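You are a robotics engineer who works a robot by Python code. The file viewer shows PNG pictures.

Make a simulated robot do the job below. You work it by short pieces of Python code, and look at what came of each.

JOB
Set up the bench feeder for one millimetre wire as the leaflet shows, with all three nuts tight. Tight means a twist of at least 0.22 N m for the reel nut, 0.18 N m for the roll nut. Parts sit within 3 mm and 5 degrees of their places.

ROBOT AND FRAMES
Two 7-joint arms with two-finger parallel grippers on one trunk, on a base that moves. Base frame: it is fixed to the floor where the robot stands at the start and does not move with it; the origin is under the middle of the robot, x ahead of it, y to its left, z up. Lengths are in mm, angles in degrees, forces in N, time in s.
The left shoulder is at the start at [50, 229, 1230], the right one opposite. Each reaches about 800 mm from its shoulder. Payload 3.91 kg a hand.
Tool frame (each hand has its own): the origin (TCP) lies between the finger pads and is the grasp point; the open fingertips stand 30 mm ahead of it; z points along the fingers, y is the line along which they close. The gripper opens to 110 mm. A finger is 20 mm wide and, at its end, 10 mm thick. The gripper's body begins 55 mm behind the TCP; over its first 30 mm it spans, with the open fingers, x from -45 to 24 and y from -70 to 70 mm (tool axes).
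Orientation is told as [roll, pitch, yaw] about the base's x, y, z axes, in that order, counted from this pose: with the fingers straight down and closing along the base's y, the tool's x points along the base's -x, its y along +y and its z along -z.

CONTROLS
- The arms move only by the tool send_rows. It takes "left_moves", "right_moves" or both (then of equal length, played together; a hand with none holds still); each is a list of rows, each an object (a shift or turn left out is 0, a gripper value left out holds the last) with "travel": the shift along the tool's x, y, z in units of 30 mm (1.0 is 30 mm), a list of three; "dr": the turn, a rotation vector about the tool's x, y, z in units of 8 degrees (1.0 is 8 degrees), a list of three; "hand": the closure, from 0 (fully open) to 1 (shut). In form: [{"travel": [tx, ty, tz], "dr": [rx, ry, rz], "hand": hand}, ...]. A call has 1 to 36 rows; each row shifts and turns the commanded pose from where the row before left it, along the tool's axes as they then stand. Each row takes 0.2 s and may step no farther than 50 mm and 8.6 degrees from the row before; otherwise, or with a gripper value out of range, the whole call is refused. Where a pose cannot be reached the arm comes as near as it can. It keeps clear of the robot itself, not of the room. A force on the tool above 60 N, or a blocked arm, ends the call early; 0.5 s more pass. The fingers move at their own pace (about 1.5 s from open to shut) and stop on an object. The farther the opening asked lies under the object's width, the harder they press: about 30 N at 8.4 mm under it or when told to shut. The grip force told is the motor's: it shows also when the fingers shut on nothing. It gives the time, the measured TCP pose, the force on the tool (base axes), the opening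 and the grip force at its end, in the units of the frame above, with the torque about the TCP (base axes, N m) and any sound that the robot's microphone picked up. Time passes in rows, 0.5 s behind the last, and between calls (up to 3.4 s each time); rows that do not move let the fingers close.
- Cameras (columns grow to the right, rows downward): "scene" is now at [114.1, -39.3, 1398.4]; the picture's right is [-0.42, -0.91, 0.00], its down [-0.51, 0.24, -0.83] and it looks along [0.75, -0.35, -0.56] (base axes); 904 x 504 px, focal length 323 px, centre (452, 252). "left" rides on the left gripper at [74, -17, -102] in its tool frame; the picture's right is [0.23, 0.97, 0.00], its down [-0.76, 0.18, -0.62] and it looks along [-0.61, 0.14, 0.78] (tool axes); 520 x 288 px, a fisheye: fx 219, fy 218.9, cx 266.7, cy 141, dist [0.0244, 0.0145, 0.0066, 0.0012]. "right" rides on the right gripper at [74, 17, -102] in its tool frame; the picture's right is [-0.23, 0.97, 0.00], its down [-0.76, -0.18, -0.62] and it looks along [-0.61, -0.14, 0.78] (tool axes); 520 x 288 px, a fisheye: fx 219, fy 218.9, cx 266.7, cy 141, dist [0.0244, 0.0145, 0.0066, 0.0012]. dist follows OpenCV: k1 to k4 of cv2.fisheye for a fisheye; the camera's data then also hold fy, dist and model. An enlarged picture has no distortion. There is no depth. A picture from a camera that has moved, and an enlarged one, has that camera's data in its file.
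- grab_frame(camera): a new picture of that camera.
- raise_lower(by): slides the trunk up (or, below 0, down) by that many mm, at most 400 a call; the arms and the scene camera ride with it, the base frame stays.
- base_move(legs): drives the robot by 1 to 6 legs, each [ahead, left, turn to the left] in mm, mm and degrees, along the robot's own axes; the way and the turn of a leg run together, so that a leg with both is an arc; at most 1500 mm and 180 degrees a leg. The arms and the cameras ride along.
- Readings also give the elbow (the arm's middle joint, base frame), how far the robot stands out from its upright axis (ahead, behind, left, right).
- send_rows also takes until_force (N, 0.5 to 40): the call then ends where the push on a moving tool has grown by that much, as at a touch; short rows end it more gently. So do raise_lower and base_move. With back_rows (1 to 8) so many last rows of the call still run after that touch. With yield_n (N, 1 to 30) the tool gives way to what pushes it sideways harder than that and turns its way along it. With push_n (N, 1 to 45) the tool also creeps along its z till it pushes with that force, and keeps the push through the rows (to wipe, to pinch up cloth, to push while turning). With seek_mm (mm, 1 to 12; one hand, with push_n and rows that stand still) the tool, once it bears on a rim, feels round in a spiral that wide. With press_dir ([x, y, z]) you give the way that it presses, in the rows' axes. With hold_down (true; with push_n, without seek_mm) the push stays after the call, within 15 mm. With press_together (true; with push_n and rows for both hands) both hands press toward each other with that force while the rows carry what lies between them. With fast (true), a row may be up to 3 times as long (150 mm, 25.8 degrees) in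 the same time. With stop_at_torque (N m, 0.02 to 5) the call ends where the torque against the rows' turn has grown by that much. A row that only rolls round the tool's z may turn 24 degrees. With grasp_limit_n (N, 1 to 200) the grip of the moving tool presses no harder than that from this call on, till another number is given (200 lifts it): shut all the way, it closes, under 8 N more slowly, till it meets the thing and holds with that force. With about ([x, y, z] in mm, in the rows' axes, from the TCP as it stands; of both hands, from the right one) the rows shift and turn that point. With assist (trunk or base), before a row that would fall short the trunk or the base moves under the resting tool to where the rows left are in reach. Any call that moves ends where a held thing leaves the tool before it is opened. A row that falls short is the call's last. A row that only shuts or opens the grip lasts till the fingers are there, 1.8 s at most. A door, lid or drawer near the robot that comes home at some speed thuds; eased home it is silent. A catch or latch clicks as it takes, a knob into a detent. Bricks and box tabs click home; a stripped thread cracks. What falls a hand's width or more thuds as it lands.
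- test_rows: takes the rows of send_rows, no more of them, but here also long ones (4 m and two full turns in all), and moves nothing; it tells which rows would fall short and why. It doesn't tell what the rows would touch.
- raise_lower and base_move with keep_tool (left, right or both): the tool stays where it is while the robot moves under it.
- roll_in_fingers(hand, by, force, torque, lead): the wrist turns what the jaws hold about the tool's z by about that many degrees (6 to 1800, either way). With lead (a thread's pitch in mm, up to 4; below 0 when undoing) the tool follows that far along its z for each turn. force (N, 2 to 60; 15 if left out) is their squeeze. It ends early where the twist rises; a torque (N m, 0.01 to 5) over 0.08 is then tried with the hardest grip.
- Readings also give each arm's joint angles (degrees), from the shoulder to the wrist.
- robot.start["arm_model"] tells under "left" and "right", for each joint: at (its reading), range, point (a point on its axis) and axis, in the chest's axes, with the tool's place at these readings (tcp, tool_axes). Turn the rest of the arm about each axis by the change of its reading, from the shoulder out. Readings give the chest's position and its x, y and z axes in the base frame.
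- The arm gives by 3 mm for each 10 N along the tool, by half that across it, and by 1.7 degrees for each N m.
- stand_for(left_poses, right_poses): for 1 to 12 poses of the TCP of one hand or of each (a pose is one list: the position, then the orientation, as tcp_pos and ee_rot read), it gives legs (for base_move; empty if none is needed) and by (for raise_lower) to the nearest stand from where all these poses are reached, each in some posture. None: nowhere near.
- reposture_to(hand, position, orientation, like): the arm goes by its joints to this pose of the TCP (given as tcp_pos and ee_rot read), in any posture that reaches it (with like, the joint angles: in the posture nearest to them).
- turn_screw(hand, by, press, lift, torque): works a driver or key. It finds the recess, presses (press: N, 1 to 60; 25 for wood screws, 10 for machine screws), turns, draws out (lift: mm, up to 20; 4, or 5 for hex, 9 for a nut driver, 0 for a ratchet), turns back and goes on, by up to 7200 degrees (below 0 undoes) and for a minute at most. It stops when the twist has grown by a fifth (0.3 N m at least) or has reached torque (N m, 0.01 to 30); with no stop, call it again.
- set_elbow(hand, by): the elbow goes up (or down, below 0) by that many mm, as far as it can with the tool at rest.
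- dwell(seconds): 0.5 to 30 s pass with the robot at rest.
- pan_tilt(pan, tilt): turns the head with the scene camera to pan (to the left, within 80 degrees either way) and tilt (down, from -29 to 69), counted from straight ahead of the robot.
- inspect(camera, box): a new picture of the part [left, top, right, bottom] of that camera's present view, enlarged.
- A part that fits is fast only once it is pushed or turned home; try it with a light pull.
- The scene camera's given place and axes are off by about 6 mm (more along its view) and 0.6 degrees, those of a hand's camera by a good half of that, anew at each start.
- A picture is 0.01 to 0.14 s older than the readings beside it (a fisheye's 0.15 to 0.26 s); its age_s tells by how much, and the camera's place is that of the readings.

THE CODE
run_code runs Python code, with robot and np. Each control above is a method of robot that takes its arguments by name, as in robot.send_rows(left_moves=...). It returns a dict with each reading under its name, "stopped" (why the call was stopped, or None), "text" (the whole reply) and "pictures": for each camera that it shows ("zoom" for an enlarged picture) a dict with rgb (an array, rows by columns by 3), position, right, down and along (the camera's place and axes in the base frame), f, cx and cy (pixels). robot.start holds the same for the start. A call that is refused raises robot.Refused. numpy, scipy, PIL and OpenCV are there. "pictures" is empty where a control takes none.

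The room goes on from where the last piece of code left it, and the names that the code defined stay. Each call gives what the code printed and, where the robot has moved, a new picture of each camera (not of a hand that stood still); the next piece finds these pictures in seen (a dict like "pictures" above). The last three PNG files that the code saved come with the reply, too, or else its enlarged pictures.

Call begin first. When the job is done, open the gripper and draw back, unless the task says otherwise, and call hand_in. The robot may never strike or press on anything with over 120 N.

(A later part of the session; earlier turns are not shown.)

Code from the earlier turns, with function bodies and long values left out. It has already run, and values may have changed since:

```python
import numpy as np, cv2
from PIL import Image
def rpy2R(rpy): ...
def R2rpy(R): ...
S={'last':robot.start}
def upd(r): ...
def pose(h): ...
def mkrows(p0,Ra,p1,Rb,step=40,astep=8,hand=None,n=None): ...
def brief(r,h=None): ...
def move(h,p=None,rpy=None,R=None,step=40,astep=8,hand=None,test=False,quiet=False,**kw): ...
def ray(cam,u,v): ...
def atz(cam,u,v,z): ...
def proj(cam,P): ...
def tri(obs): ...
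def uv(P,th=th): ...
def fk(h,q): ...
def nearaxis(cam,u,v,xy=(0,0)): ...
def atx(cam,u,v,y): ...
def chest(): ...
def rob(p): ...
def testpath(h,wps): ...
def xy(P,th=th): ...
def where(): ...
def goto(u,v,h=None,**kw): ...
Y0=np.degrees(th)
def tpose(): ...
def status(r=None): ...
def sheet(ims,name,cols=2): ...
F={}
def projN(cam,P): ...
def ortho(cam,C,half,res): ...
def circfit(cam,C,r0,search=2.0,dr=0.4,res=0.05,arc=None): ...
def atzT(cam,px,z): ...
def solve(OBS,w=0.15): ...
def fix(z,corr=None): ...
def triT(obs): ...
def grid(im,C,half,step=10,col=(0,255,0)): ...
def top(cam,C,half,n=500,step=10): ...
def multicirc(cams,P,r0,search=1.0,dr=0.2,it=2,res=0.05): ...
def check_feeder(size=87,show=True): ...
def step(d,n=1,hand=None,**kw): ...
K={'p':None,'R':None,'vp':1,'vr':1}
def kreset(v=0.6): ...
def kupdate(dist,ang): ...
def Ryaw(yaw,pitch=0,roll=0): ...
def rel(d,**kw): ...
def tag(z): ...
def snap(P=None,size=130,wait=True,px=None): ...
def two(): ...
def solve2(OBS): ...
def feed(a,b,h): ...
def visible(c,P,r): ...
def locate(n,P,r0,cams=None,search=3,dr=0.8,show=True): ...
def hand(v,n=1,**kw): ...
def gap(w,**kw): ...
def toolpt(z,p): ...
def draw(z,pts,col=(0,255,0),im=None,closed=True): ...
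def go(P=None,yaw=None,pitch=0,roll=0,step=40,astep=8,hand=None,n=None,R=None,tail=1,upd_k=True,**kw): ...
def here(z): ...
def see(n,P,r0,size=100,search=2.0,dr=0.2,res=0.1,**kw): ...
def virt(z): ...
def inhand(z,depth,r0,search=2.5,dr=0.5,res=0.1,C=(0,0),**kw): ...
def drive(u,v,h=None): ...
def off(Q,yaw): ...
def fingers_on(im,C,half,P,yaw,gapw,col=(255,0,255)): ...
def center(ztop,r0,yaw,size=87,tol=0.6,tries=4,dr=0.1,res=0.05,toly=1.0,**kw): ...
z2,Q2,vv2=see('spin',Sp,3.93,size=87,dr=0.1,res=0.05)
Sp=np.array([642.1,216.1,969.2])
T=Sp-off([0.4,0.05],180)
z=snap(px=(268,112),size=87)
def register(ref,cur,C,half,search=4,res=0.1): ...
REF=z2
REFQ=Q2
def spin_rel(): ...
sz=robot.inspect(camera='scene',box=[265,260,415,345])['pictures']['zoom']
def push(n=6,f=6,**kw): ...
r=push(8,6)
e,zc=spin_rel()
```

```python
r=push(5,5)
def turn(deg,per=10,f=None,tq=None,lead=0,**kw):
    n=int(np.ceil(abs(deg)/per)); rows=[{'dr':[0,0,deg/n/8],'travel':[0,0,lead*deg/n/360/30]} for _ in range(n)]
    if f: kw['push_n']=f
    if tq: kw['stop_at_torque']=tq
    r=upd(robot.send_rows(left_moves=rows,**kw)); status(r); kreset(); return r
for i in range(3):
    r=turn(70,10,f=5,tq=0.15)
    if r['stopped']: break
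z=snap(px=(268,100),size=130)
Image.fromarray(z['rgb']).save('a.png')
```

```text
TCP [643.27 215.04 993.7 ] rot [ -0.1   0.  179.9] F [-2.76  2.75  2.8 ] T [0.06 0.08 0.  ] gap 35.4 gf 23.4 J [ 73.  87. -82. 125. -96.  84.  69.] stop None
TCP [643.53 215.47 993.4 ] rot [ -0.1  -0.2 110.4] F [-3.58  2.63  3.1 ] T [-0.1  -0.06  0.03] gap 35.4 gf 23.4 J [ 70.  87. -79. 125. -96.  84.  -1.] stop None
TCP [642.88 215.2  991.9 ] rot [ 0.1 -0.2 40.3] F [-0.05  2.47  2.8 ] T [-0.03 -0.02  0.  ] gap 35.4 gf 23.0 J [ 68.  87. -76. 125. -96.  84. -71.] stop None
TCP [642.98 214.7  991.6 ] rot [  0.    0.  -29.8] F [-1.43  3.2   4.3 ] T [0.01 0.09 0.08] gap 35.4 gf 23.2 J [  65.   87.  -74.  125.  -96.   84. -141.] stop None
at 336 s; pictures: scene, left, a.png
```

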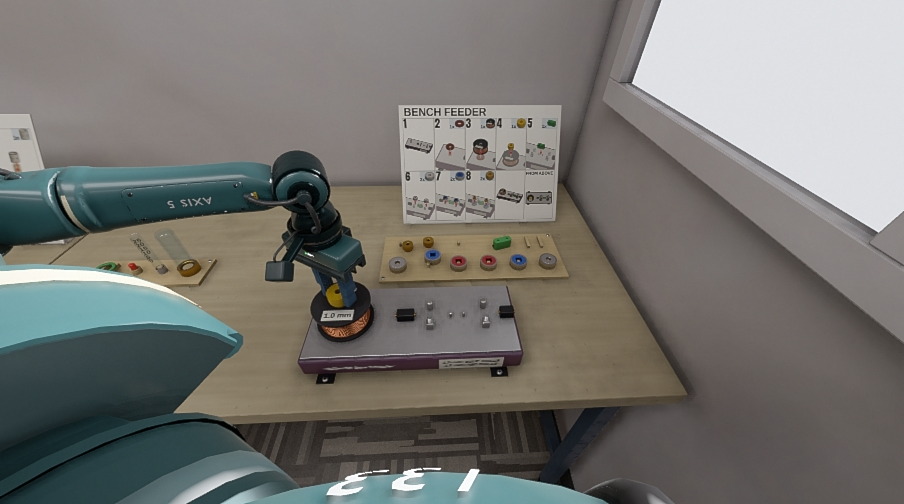

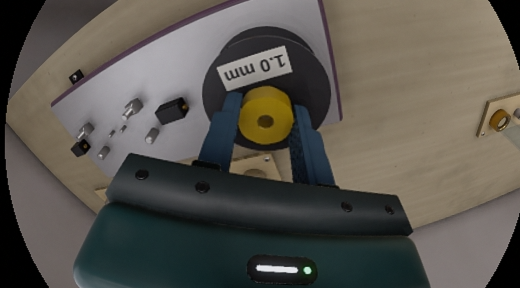

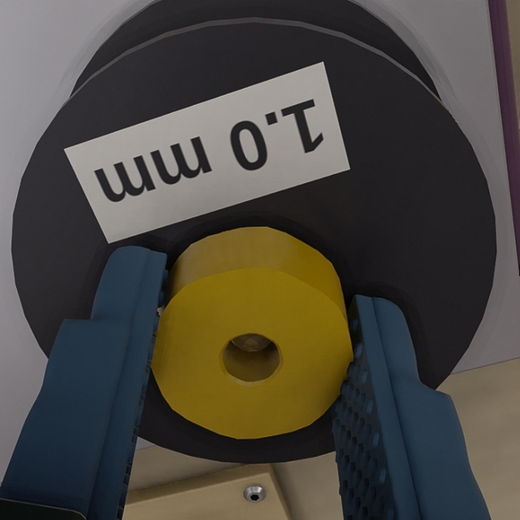

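```python
def yawnow(): return (S['last']['left_ee_rot'][2]-Y0+90)%360-90
def rewind(P,yaw_to,openw):
    r=gap(openw)
    y=yawnow(); n=int(np.ceil(abs(yaw_to-y)/23))
    upd(robot.send_rows(left_moves=[{'dr':[0,0,-(yaw_to-y)/n/8]}]*n+[{'travel':[0,0,0]}])); kreset()
    go(P,yaw_to)
rewind([642.5,215.8,991.6],180,47)
z=snap(px=(268,100),size=130); Q,vv=inhand(z,15.7,5.3,dr=0.1,res=0.05); status()
e,zc=spin_rel()
r=hand(1.0,grasp_limit_n=25); status(r)
for i in range(3):
    r=turn(70,10,f=4,tq=0.12)
    if r['stopped']: break
z2=snap(px=(268,100),size=130)
sheet([z,z2],'a.png')
```

```text
in hand (ahead,left,up) [  0.9    0.84 -15.7 ] r 5.33
TCP [641.96 216.12 991.7 ] rot [  0.   -0.1 179.8] F [0.09 0.04 0.8 ] T [ 0.01 -0.02  0.01] gap 47.4 gf 0.1 J [ 57.  87. -66. 125. -96.  84.  68.] stop None
spindle minus nut [ 0.6  -0.59] match 0.99 tcp [641.85 216.32 991.27]
TCP [642.24 215.7  991.7 ] rot [  0.1  -0.1 179.8] F [-0.86 -0.79  0.  ] T [0.03 0.   0.02] gap 36.2 gf 23.1 J [ 57.  87. -66. 125. -96.  84.  68.] stop None
TCP [642.35 215.96 991.4 ] rot [  0.1   0.  109.8] F [ 0.06 -0.41  2.4 ] T [-0.03  0.06  0.04] gap 36.2 gf 23.6 J [ 55.  87. -64. 125. -96.  84.  -2.] stop None
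TCP [642.45 215.99 991.2 ] rot [-0.1 -0.2 39.9] F [ 0.23 -0.55  5.  ] T [-0.    0.11 -0.01] gap 36.1 gf 22.9 J [ 54.  87. -62. 125. -97.  84. -72.] stop None
TCP [642.38 215.64 990.9 ] rot [  0.1   0.  -30.4] F [ 0.12 -0.82  4.7 ] T [-0.    0.05  0.03] gap 36.1 gf 23.9 J [  52.   86.  -61.  125.  -97.   84. -142.] stop None
at 349 s; pictures: scene, a.png
```

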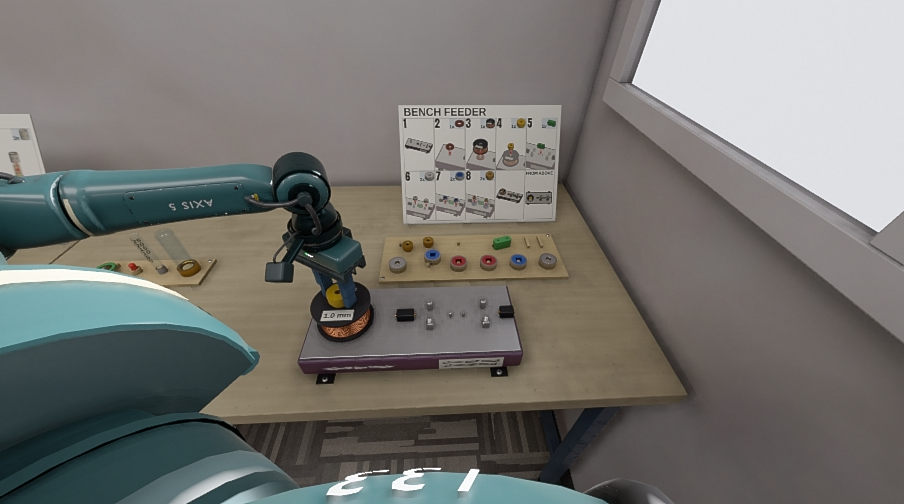

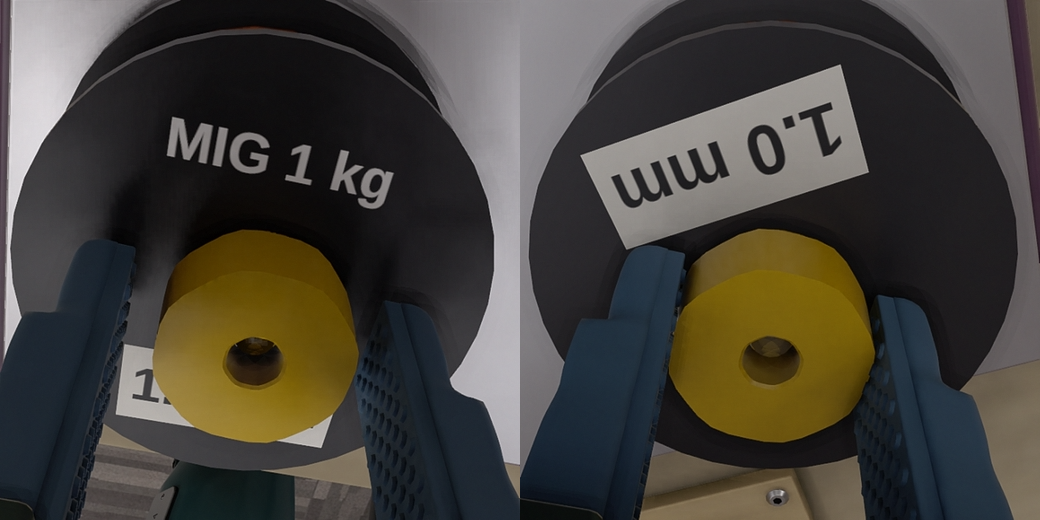

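```python
def meantq(n=6):
    T=[]
    for i in range(n):
        r=upd(robot.inspect(camera='left',box=[220,70,310,160])) if False else upd(robot.dwell(seconds=0.5)); T.append(r['left_wrist_torque'][2])
    return float(np.mean(T))
def stroke(P,openw,y0=180,total=210,per=7,grip=14,tq=0.1,f=3):
    rewind(P,y0,openw)
    r=hand(1.0,grasp_limit_n=grip); status(r)
    left=total
    while left>0:
        d=min(left,per*18); r=turn(d,per,f=f,tq=tq); left-=d
        if r['stopped']: return r
    return r
for zz in [990.7,989.8]:
    r=stroke([642.4,215.8,zz],47,per=7 if zz>990 else 5)
    print(r['left_elbow'])
    if r['stopped']: break
z2=snap(px=(268,100),size=130)
sz=robot.inspect(camera='scene',box=[265,260,415,345])['pictures']['zoom']
Image.fromarray(z2['rgb']).save('a.png'); Image.fromarray(sz['rgb']).save('b.png')
```

```text
TCP [642.28 215.6  990.  ] rot [  0.    0.3 179.5] F [-0.09 -1.88  1.  ] T [ 0.08 -0.    0.06] gap 37.0 gf 11.7 J [ 46.  87. -54. 125. -97.  84.  68.] stop None
TCP [641.97 215.58 990.2 ] rot [-0.2  0.3 53.7] F [-0.39 -1.68  1.6 ] T [-0.03  0.05  0.04] gap 36.9 gf 14.8 J [ 44.  87. -52. 125. -97.  84. -58.] stop None
TCP [641.9  215.23 989.8 ] rot [ -0.1  -0.3 -30.2] F [-0.03 -2.28  2.8 ] T [-0.21  0.01  0.05] gap 36.9 gf 15.0 J [  42.   87.  -51.  125.  -97.   84. -142.] stop None
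[659.8, 253.9, 1211.1]
TCP [643.47 215.34 990.4 ] rot [  0.1  -0.1 179.8] F [-0.59 -0.14  0.1 ] T [ 0.01  0.02 -0.03] gap 37.1 gf 11.5 J [ 38.  86. -46. 125. -97.  85.  68.] stop None
TCP [642.95 216.09 991.8 ] rot [ 0.1  0.  89.9] F [ 0.06 -2.25  2.4 ] T [ 0.04  0.04 -0.01] gap 37.1 gf 11.0 J [ 37.  86. -45. 125. -97.  86. -22.] stop None
TCP [642.36 215.42 990.3 ] rot [0.2 0.2 0. ] F [-2.33  0.66  2.2 ] T [ 0.   -0.03  0.01] gap 37.1 gf 11.2 J [  36.   86.  -44.  125.  -97.   86. -112.] stop None
TCP [642.47 215.68 990.1 ] rot [  0.    0.3 -30. ] F [-2.57  0.45  5.1 ] T [-0.02  0.05  0.04] gap 37.1 gf 12.1 J [  36.   86.  -44.  125.  -97.   86. -142.] stop None
[660.7, 252.0, 1204.9]
at 377 s; pictures: scene, a.png, b.png
```

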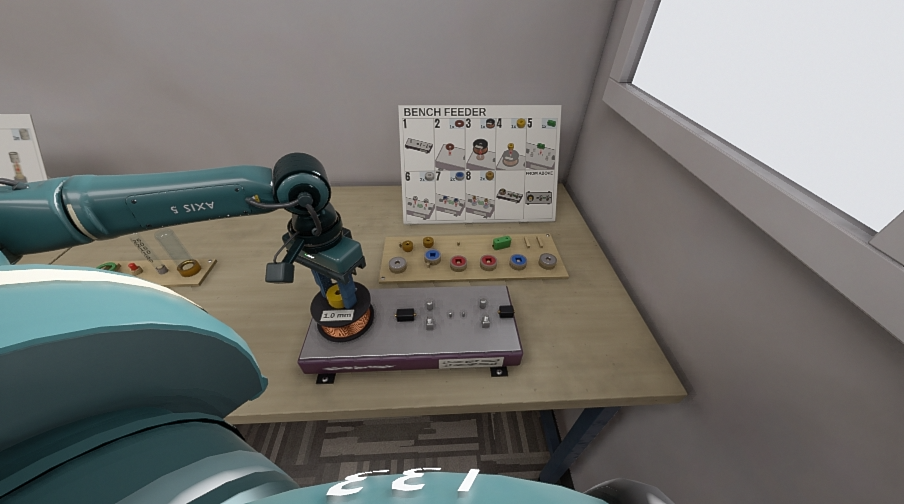

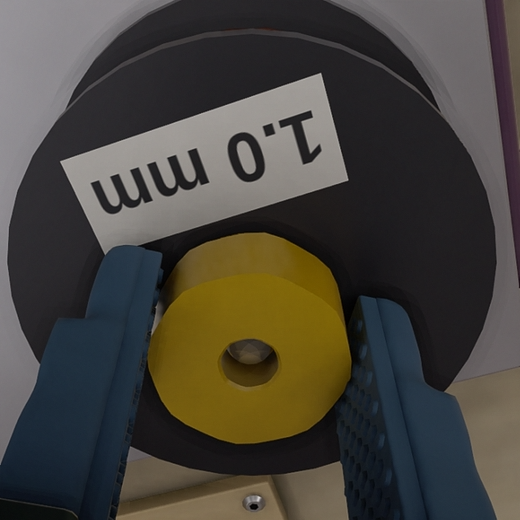

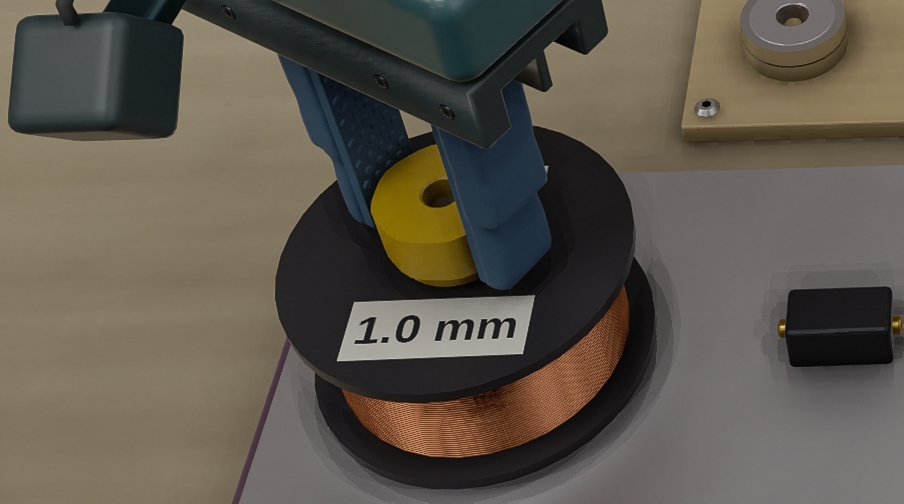

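```python
for zz in [989.2,988.6,988.4]:
    r=stroke([642.4,215.6,zz],47,per=5,grip=16)
    if r['stopped']: break
print(r['text'][-900:])
z2=snap(px=(268,100),size=130)
Image.fromarray(z2['rgb']).save('a.png')
```

```text
TCP [640.63 215.68 989.3 ] rot [  0.4  -0.2 179.4] F [ 0.09 -3.1  -0.6 ] T [0.11 0.   0.02] gap 37.0 gf 14.4 J [ 32.  86. -40. 125. -97.  85.  68.] stop None
TCP [641.77 217.88 989.2 ] rot [ 0.   0.3 89.9] F [3.53 1.68 1.8 ] T [-0.03  0.07  0.03] gap 37.0 gf 14.3 J [ 31.  86. -40. 125. -97.  85. -22.] stop None
TCP [643.14 215.09 988.  ] rot [-0.3 -0.7  0. ] F [ 7.47 -1.56  4.4 ] T [ 0.06 -0.11  0.03] gap 37.0 gf 13.7 J [  31.   86.  -39.  125.  -98.   85. -112.] stop None
TCP [644.55 215.35 987.8 ] rot [ -0.2  -0.8 -30.1] F [ 8.15 -2.69  2.5 ] T [-0.02 -0.17  0.03] gap 36.9 gf 13.8 J [  31.   86.  -39.  126.  -98.   84. -142.] stop None
TCP [641.59 215.97 988.3 ] rot [  0.3   0.  179.9] F [-0.88  0.29 -0.3 ] T [ 0.11 -0.02 -0.01] gap 35.9 gf 13.9 J [ 28.  85. -36. 125. -98.  86.  68.] stop None
TCP [642.28 216.14 988.6 ] rot [-0.1  0.1 90.1] F [1.8  1.93 2.2 ] T [-0.08  0.07  0.04] gap 35.8 gf 13.5 J [ 28.  86. -36. 125. -98.  86. -22.] stop None
TCP [642.   216.03 987.9 ] rot [-0.1 -0.5  0.1] F [ 2.98 -0.39  1.1 ] T [-0.02 -0.14  0.04] gap 35.8 gf 13.8 J [  28.   85.  -36.  125.  -98.   86. -112.] stop None
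TCP [641.74 215.6  987.7 ] rot [  0.   -0.7 -30. ] F [ 4.58 -1.13  3.5 ] T [-0.03  0.05  0.01] gap 35.8 gf 13.7 J [  28.   86.  -36.  125.  -98.   85. -142.] stop None
TCP [642.54 214.73 988.2 ] rot [  0.2   0.1 180.2] F [-1.05 -0.33  0.2 ] T [-0.1   0.04  0.  ] gap 36.2 gf 14.2 J [ 25.  85. -33. 125. -98.  86.  68.] stop None
TCP [642.1  214.23 987.8 ] rot [ 0.2  0.3 90.1] F [-2.38 -1.31  2.5 ] T [-0.02 -0.02  0.04] gap 36.2 gf 14.2 J [ 25.  85. -33. 125. -98.  86. -22.] stop None
TCP [642.56 215.72 986.6 ] rot [-0.1  0.1 16.7] F [-0.22  1.32  0.  ] T [ 0.02  0.02 -0.09] gap 35.9 gf 13.7 J [ 26.  85. -34. 125. -98.  86. -95.] stop stopped in row 16 (left hand): the torque grew by the amount asked; the commanded pose is now the measured one
left_finger_gap: 35.9
left_gripper_force: 13.7
left_joint angles: [25.7, 85.0, -33.7, 125.0, -98.0, 85.9, -95.4]
left_elbow: [659.7, 252.9, 1202.0]
right_tcp_pos: [-224.7, -17.8, 554.9]
right_ee_rot: [-0.2, 0.1, 47.1]
right_wrist_force: [-0.6, 0.3, -0.3]
right_wrist_torque: [-0.02, -0.01, -0.01]
right_finger_gap: 109.9
right_gripper_force: 0.0
right_joint angles: [-10.6, -3.4, 145.9, 49.3, 10.6, -56.8, 107.5]
right_elbow: [-7.2, -122.4, 925.9]
left joints allow a turn about the tool's z of: [70.0, -260.0]
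trunk travel left (down, up): [-448.0, 55.0]
robot x, y, heading: [180.0, -6.0, -52.8]
stands out: [387.0, 309.0, 602.0, 431.0]
chest position: [182.1, -6.8, 1227.6]
chest axes: [[0.6055, -0.7959, 0.0001], [0.7959, 0.6055, 0.0], [-0.0001, 0.0, 1.0]]
head pan, tilt: [27.9, 42.1]
stopped in row 16 (left hand): the torque grew by the amount asked; the commanded pose is now the measured one
at 421 s; pictures: scene, left, a.png
```

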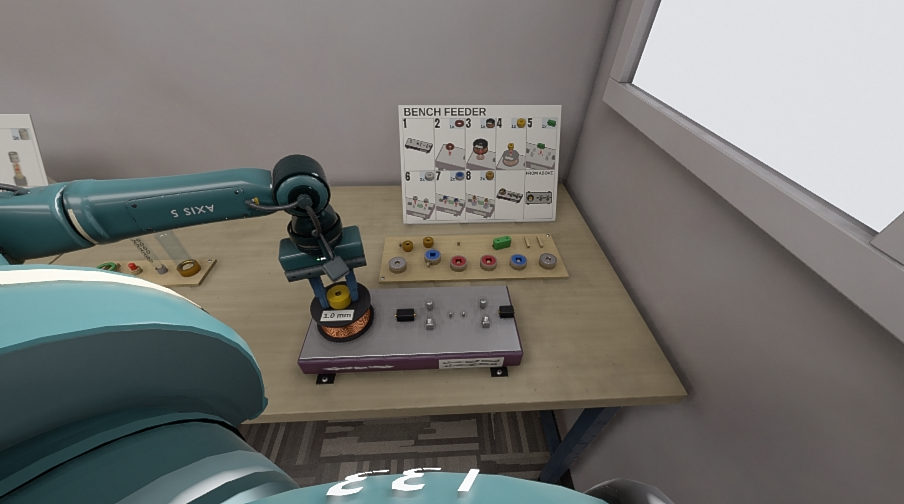

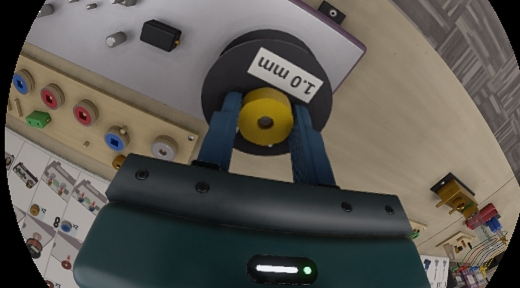

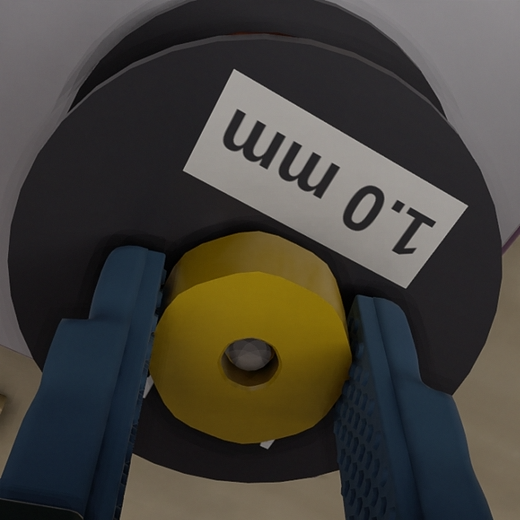

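```python
r=hand(1.0,grasp_limit_n=30); status(r)
def tighten(target,stepdeg=1.5,maxn=25):
    for i in range(maxn):
        r=upd(robot.send_rows(left_moves=[{'dr':[0,0,stepdeg/8]},{'travel':[0,0,0]}]))
        t=[r['left_wrist_torque'][2]]+[upd(robot.dwell(seconds=0.5))['left_wrist_torque'][2] for _ in range(2)]
        print(i,'yaw',round(yawnow(),1),'J7',r['left_joint angles'][6],'Tz',t,'F',r['left_wrist_force'],'gap',r['left_finger_gap'],[l for l in r['text'].split('\n') if not l.split(':')[0] in r and not l.startswith('left joints')])
        if np.mean(t)>=target: return True
    return False
ok=tighten(0.30,maxn=10); print(ok)
```

```text
TCP [642.56 215.72 986.6 ] rot [-0.3  0.1 17.2] F [ 0.36  0.69 -0.6 ] T [-0.13 -0.01 -0.06] gap 35.5 gf 29.8 J [ 26.  85. -34. 125. -98.  86. -95.] stop None
0 yaw 15.8 J7 -96.1 Tz [0.12, 0.11, 0.02] F [-1.3, -1.5, 0.0] gap 35.5 []
1 yaw 14.4 J7 -97.6 Tz [0.14, 0.07, 0.07] F [-0.3, 0.9, -0.2] gap 35.5 []
2 yaw 12.7 J7 -99.2 Tz [0.18, 0.1, 0.07] F [-2.8, 0.9, 2.7] gap 35.5 []
3 yaw 11.3 J7 -100.8 Tz [0.13, 0.1, 0.06] F [-1.7, 0.3, -0.6] gap 35.5 []
4 yaw 10.0 J7 -102.2 Tz [0.13, 0.09, 0.09] F [-2.2, 2.7, -0.5] gap 35.5 []
5 yaw 8.1 J7 -104.1 Tz [0.17, 0.13, 0.03] F [-2.4, 1.1, 1.8] gap 35.5 []
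6 yaw 6.6 J7 -105.6 Tz [0.13, 0.17, 0.08] F [-3.0, 2.3, 2.3] gap 35.5 []
7 yaw 5.2 J7 -106.8 Tz [0.15, 0.13, 0.11] F [-1.9, 3.4, 1.1] gap 35.7 []
8 yaw 3.9 J7 -108.2 Tz [0.15, 0.16, 0.09] F [-3.0, 1.7, 2.0] gap 35.7 []
9 yaw 2.4 J7 -109.7 Tz [0.18, 0.12, 0.06] F [-2.6, -2.9, 1.7] gap 35.7 []
False
at 436 s; pictures: scene, left
```

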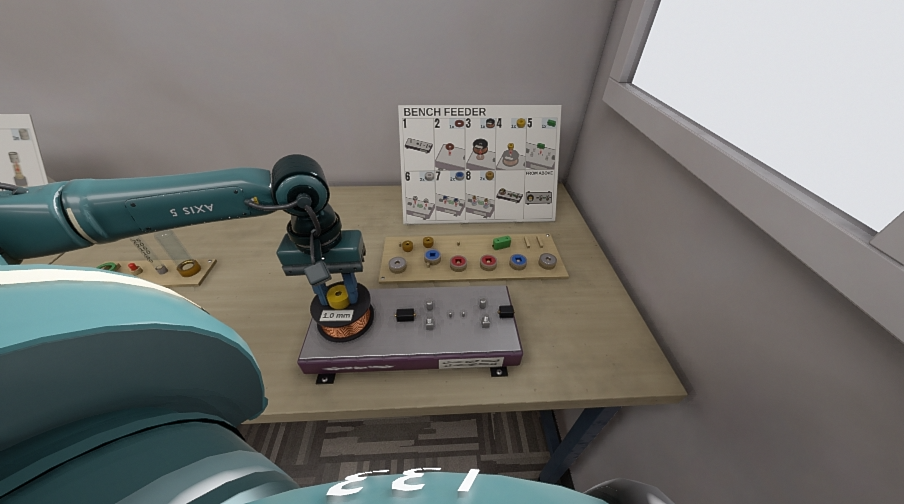

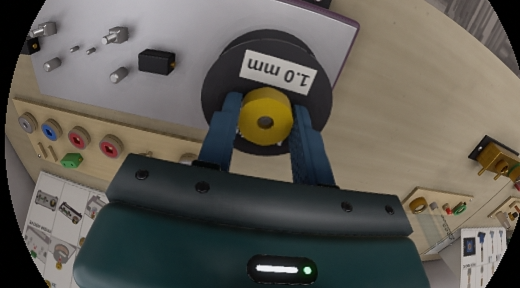

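```python
za=snap(px=(268,112),size=100)
rewind([642.3,215.6,987.8],182.4,47)
r=hand(1.0,grasp_limit_n=40); status(r)
zb=snap(px=(268,112),size=100); status()
r=turn(90,2.5,tq=0.30)
zc=snap(px=(268,112),size=100); status()
sheet([za,zb,zc],'a.png',cols=3)
```

```text
TCP [642.84 215.29 987.4 ] rot [  0.2   0.  181.9] F [ 1.4  0.8 -0.5] T [-0.19  0.06  0.06] gap 35.7 gf 30.1 J [ 23.  84. -31. 125. -98.  86.  70.] stop None
TCP [642.84 215.29 987.4 ] rot [  0.2   0.  182. ] F [-0.59 -0.14 -0.4 ] T [0.06 0.1  0.01] gap 35.7 gf 30.3 J [ 23.  84. -31. 125. -98.  86.  70.] stop None
TCP [642.61 215.09 987.3 ] rot [  0.3   0.  149. ] F [ 0.59  0.14 -0.4 ] T [-0.    0.01 -0.16] gap 35.3 gf 30.2 J [ 24.  84. -31. 125. -98.  87.  37.] stop stopped in row 15 (left hand): the torque grew by the amount asked; the commanded pose is now the measured one
TCP [642.61 215.09 987.3 ] rot [  0.3   0.  149.1] F [-0.33 -0.25 -0.9 ] T [ 0.03 -0.06 -0.09] gap 35.3 gf 29.9 J [ 24.  84. -31. 125. -98.  87.  37.] stop None
at 447 s; pictures: scene, left, a.png
```

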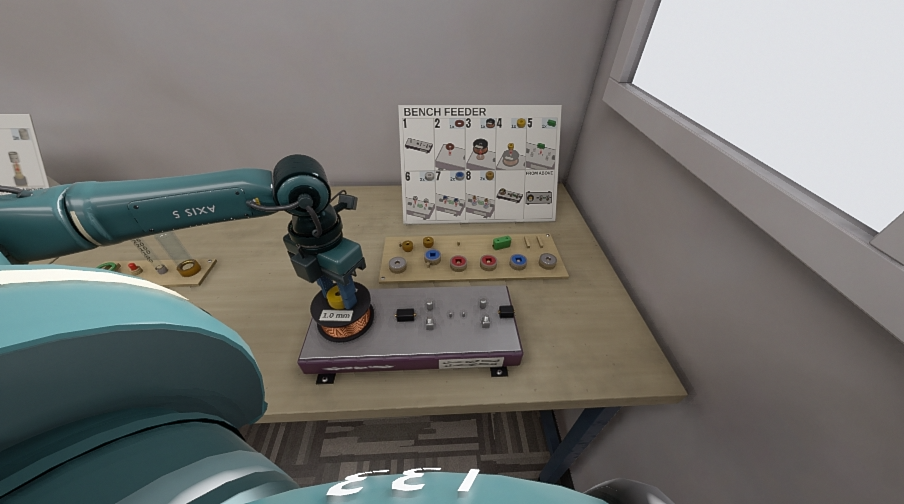

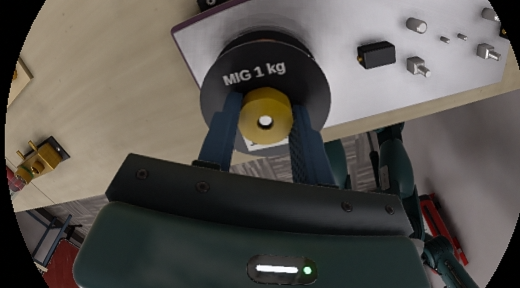

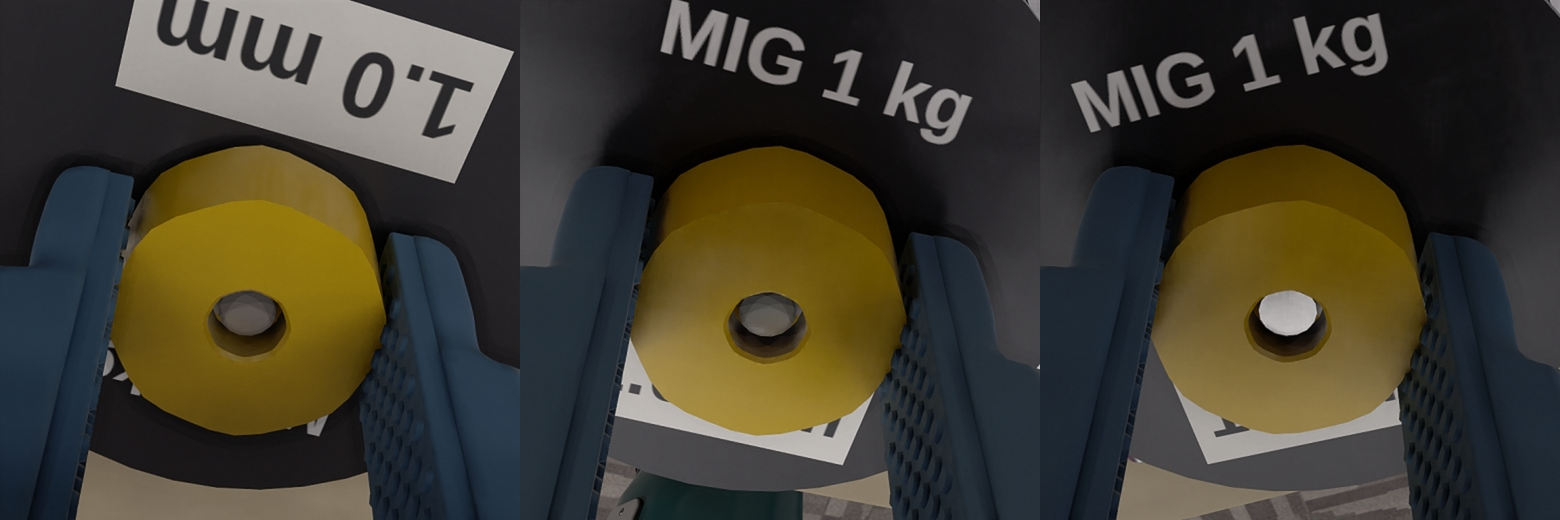

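```python
for i in range(3):
    r=upd(robot.send_rows(left_moves=[{'dr':[0,0,1.5/8]}]*2)); status(r)
    if r['left_wrist_torque'][2]>0.33: break
zd=snap(px=(268,112),size=100); status()
Image.fromarray(zd['rgb']).save('a.png')
```

```text
TCP [642.61 215.09 987.3 ] rot [  0.1  -0.1 147. ] F [ 1.55 -0.33 -0.1 ] T [ 0.   -0.01  0.37] gap 35.3 gf 29.7 J [ 24.  84. -31. 125. -98.  87.  35.] stop None
TCP [642.61 215.09 987.3 ] rot [  0.2   0.  146.8] F [ 2.32 -0.12  0.2 ] T [-0.01 -0.05  0.2 ] gap 35.3 gf 30.1 J [ 23.  84. -31. 125. -98.  86.  35.] stop None
at 449 s; pictures: scene, a.png
```

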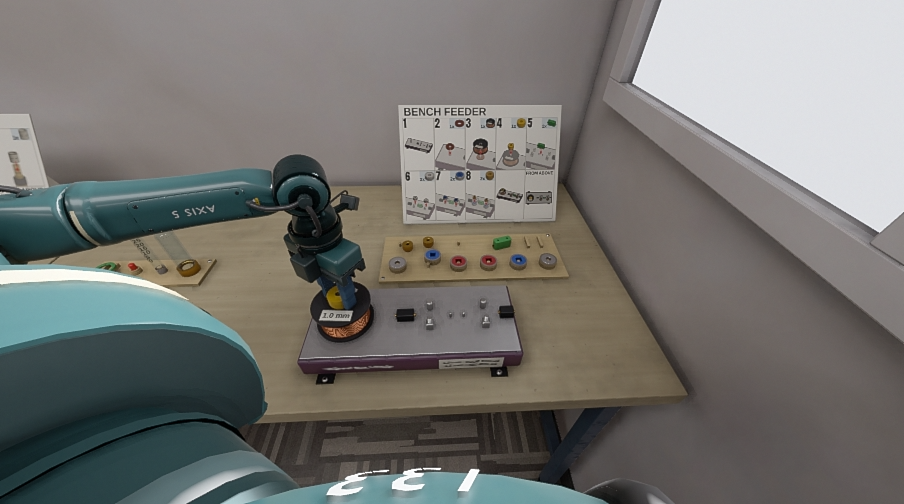

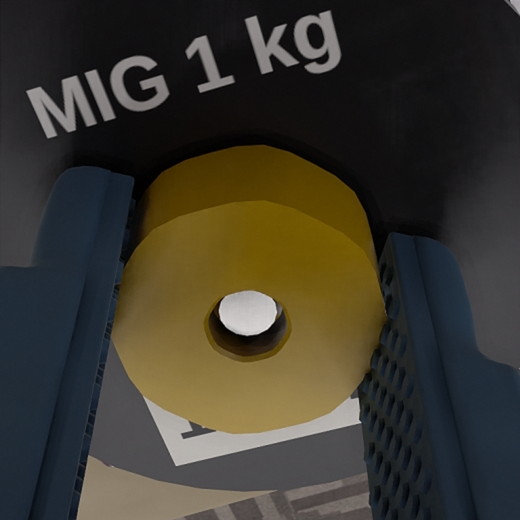

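```python
r=gap(55); kreset()
rel([0,0,40],step=10); go([680,200,1070],108.8,step=30); status()
try:
    p,R=pose('left'); J=S['last']['left_joint angles']
    r=upd(robot.reposture_to(hand='left',position=[float(a) for a in p],orientation=[float(a) for a in R2rpy(R)],like=[100,J[1],-100,J[3],-85,88,J[6]])); status(r); print(r['left_elbow'])
except robot.Refused as e: print(e)
kreset()
drive(240,-10,-30)
r=upd(robot.pan_tilt(pan=15,tilt=42))
G=np.array([886.25,-108.3,882.])
go([G[0]-30,G[1],990],108.8,hand=1-36/110)
go([G[0],G[1],930],step=15)
z,Qa,va=see('g1',[882.4,-97,882],2.95,size=100,dr=0.1,res=0.05); Qb,rr,px,vb=circfit(z,[890.1,-119.6,882],2.95,search=2,dr=0.1); print(Qb,rr,np.linalg.norm(Qa-Qb),np.degrees(np.arctan2(-(Qa-Qb)[0],(Qa-Qb)[1]))); status()
C=[G[0],G[1],882]
sheet([z,fingers_on(top(z,C,40,n=520),C,40,(Qa+Qb)/2,108.8,36)],'a.png')
```

```text
TCP [ 681.71  200.65 1070.3 ] rot [  0.2  -0.4 108.6] F [-0.02 -0.22  0.2 ] T [-0.   -0.02 -0.01] gap 55.3 gf 0.0 J [ 44.  74. -31. 116. -94. 108.  -6.] stop None
TCP [ 681.2   201.09 1069.3 ] rot [  0.   -0.3 108.5] F [-0.56  0.31 -1.2 ] T [-0.03 -0.01 -0.01] gap 55.3 gf 0.0 J [ 92.  81. -86. 116. -87.  95.  -6.] stop None
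[678.2, 224.5, 1233.4]
at [238.69  -3.2  -30.3 ] None [465.0, 309.0, 594.0, 431.0]
g1 seen [882.26 -96.51 882.  ] diff [-0.14  0.49] r 2.98 | tcp [ 885.05 -108.14  931.63] cmd [ 885.45 -108.3   930.8 ]
[ 889.65 -119.38  882.  ] 2.974341435947414 24.033452339959222 17.90069502378523
TCP [ 884.37 -108.31  932.3 ] rot [  0.    0.1 108.8] F [0.5 0.1 0. ] T [-0.    0.01 -0.06] gap 36.4 gf 0.0 J [ 79.  27. -90.  52. -95.  80. -15.] stop None
at 462 s; pictures: scene, right, left, a.png
```

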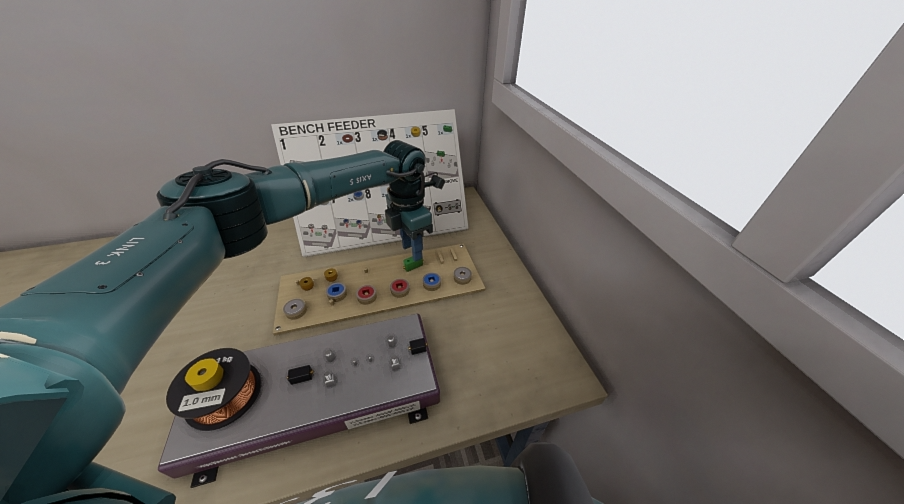

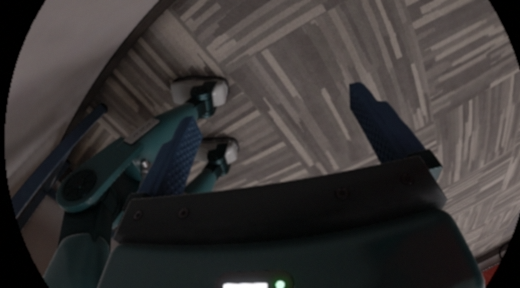

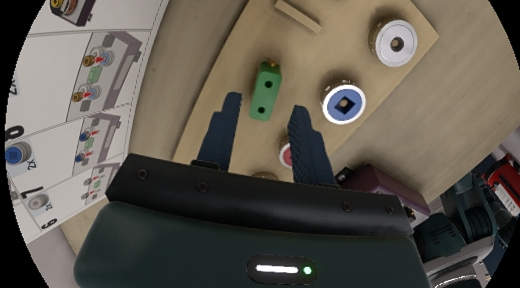

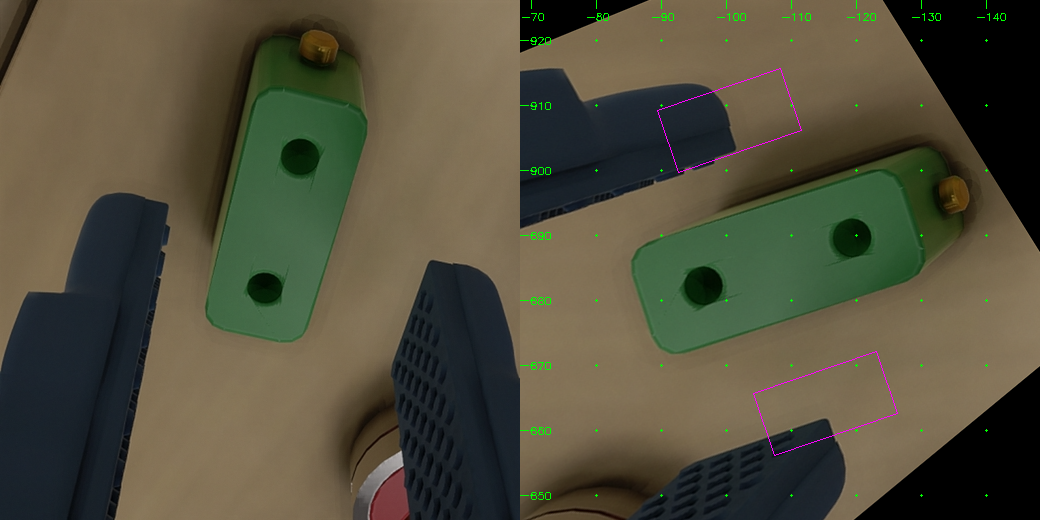

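```python
Gc=(Qa+Qb)/2
go([Gc[0],Gc[1],920],107.9,step=10)
r=go([Gc[0],Gc[1],895],step=4,until_force=5); status(r)
r=hand(1.0,grasp_limit_n=20); status(r)
zg=snap(px=(268,112),size=87); ZG=here(zg)[2]; print(ZG)
rel([0,0,15],step=5); rel([-15,5,60],step=20); status()
zh=snap(px=(268,112),size=87)
for d in (ZG-882,ZG-883):
    A,_=inhand(zh,d,2.95,C=(12,0),dr=0.1,res=0.05); B,_=inhand(zh,d,2.95,C=(-12,0),dr=0.1,res=0.05); print(np.linalg.norm(A-B),(A+B)/2,np.degrees(np.arctan2((A-B)[1],(A-B)[0])))
sheet([zg,zh,top(virt(zh),[0,0,882-ZG],30,n=520,step=5)],'a.png',cols=3)
```

```text
TCP [ 887.07 -108.82  893.8 ] rot [ -0.2  -0.2 108. ] F [ 0.59  0.14 -0.2 ] T [-0.    0.01 -0.01] gap 36.4 gf 0.0 J [ 76.  24. -90.  46. -96.  77. -18.] stop None
TCP [ 886.92 -108.99  893.8 ] rot [ -0.2  -0.2 108. ] F [ 0.28 -0.42 -0.4 ] T [ 0.01 -0.04  0.03] gap 17.4 gf 17.7 J [ 76.  24. -90.  46. -96.  77. -18.] stop None
894.3157245137267
TCP [ 871.58 -102.79  971.7 ] rot [ -0.2  -0.2 108. ] F [-0.44 -0.51 -0.2 ] T [0.01 0.03 0.01] gap 17.4 gf 17.7 J [ 83.  30. -89.  60. -94.  85. -12.] stop None
in hand (ahead,left,up) [ 12.7   -0.03 -12.32] r 2.97
in hand (ahead,left,up) [-11.3    0.08 -12.32] r 2.97
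24.00276374835401 [  0.7    0.02 -12.32] -0.2682242759683514
in hand (ahead,left,up) [ 11.92  -0.18 -11.32] r 2.95
in hand (ahead,left,up) [-11.87  -0.07 -11.32] r 2.95
23.797226059616392 [  0.03  -0.13 -11.32] -0.2621963288034876
at 470 s; pictures: scene, left, a.png
```

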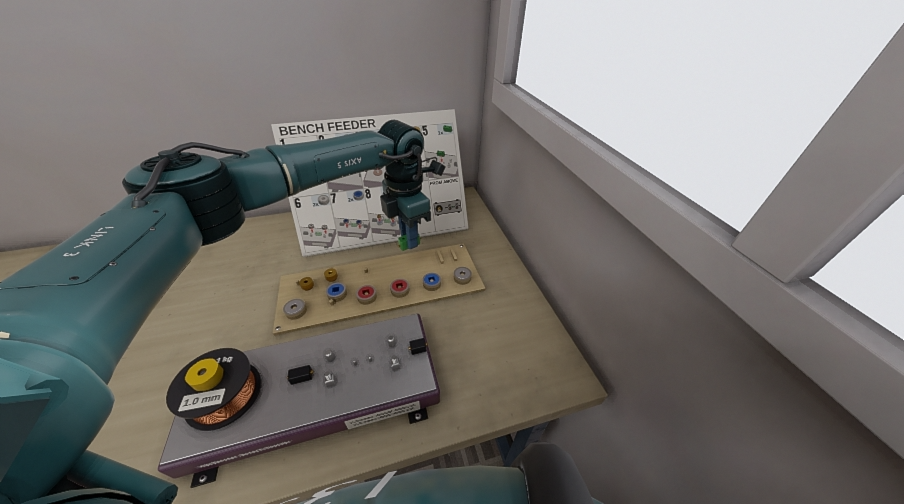

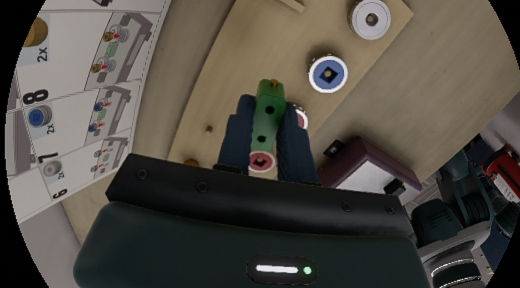

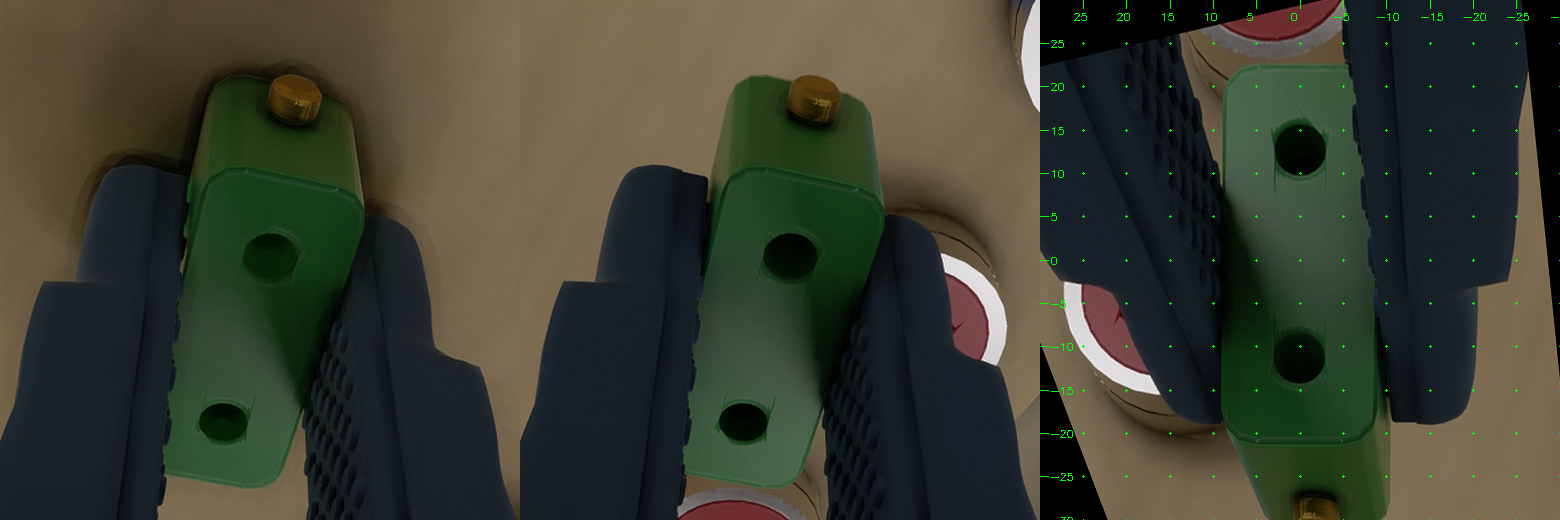

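```python
QG=np.array([0.7,0.02])
go([780,-20,1040],90.9,step=30)
drive(170,40,-30)
r=upd(robot.pan_tilt(pan=22,tilt=44))
TG=np.r_[F['guide'][:2],0]-off(QG,90.9)
go([TG[0],TG[1],990],90.9,step=30)
go([TG[0],TG[1],952],step=12)
def truepos(ref='studR',r0=2.86,size=87):
    z=snap(F[ref],size); Q,rr,px,vv=circfit(z,F[ref],r0,search=2.5,dr=0)
    p=here(z)-(Q-F[ref]); return p,z,vv
p,z,vv=truepos(); print('true',p,'target',TG,'cmd',K['p']); status()
z2=snap(px=(275,80),size=130)
sheet([z,z2,cv2.resize(vv,(520,520))],'a.png',cols=3)
```

```text
at [166.6   40.97 -30.2 ] None [550.0, 309.0, 530.0, 431.0]
true [645.11  15.28 951.75] target [644.81  15.18   0.  ] cmd [644.98  14.46 951.73]
TCP [645.38  13.18 951.2 ] rot [ 0.3 -0.1 90.8] F [-0.86  0.51  0.1 ] T [-0.01  0.01  0.03] gap 17.4 gf 17.5 J [  80.   52.  -93.  109. -100.   82.   -1.] stop None
at 478 s; pictures: scene, right, left, a.png
```

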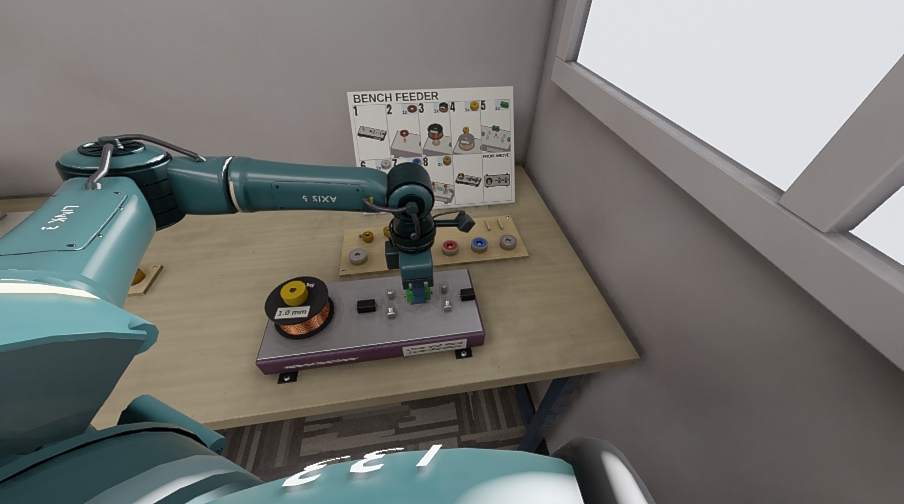

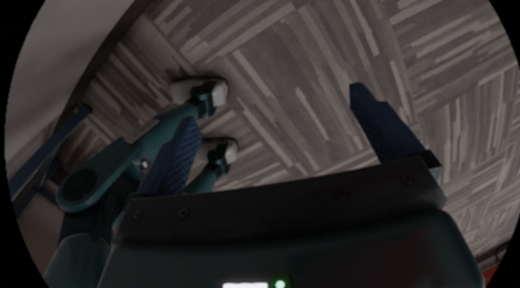

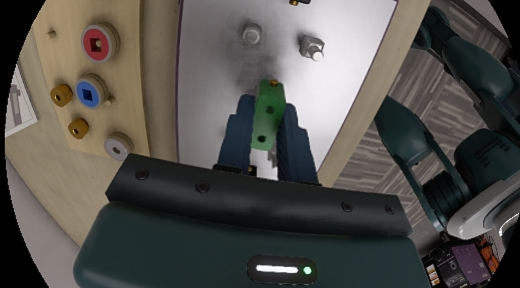

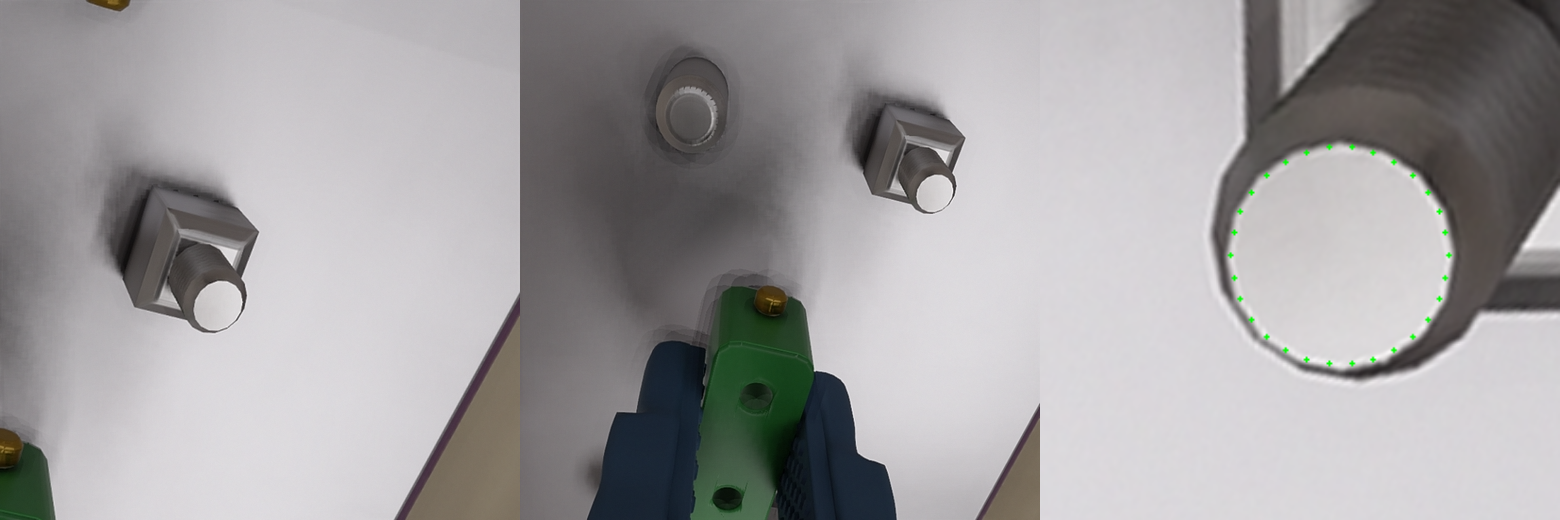

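```python
r=rel([-0.2,0.2,-19],step=1,until_force=5); status(r)
p,z,vv=truepos(); print('true',p,'target',TG,'cmd',K['p']); status()
z2=snap(px=(275,90),size=130)
Image.fromarray(z2['rgb']).save('a.png')
```

```text
TCP [645.   15.4 935.7] rot [ 0.2 -0.1 90.8] F [-0.15  0.37  0.4 ] T [-0.    0.01 -0.03] gap 17.4 gf 17.9 J [  78.   51.  -94.  108. -101.   80.   -1.] stop stopped in row 20 (left hand): the force on the tool changed by as much as was asked; the commanded pose now lies on the row's line, as far along as the tool got
TCP [645.   15.4 935.7] rot [ 0.2 -0.1 90.8] F [-0.15  0.37  0.4 ] T [-0.    0.01 -0.03] gap 17.4 gf 17.9 J [  78.   51.  -94.  108. -101.   80.   -1.] stop stopped in row 20 (left hand): the force on the tool changed by as much as was asked; the commanded pose now lies on the row's line, as far along as the tool got
true [645.3   15.11 935.89] target [644.81  15.18   0.  ] cmd [644.81  14.63 935.69]
TCP [645.5  15.5 935.7] rot [ 0.4 -0.2 90.8] F [-1.65  1.37  0.7 ] T [0.06 0.08 0.01] gap 17.4 gf 17.8 J [  78.   51.  -94.  108. -101.   80.   -1.] stop None
at 483 s; pictures: scene, left, a.png
```

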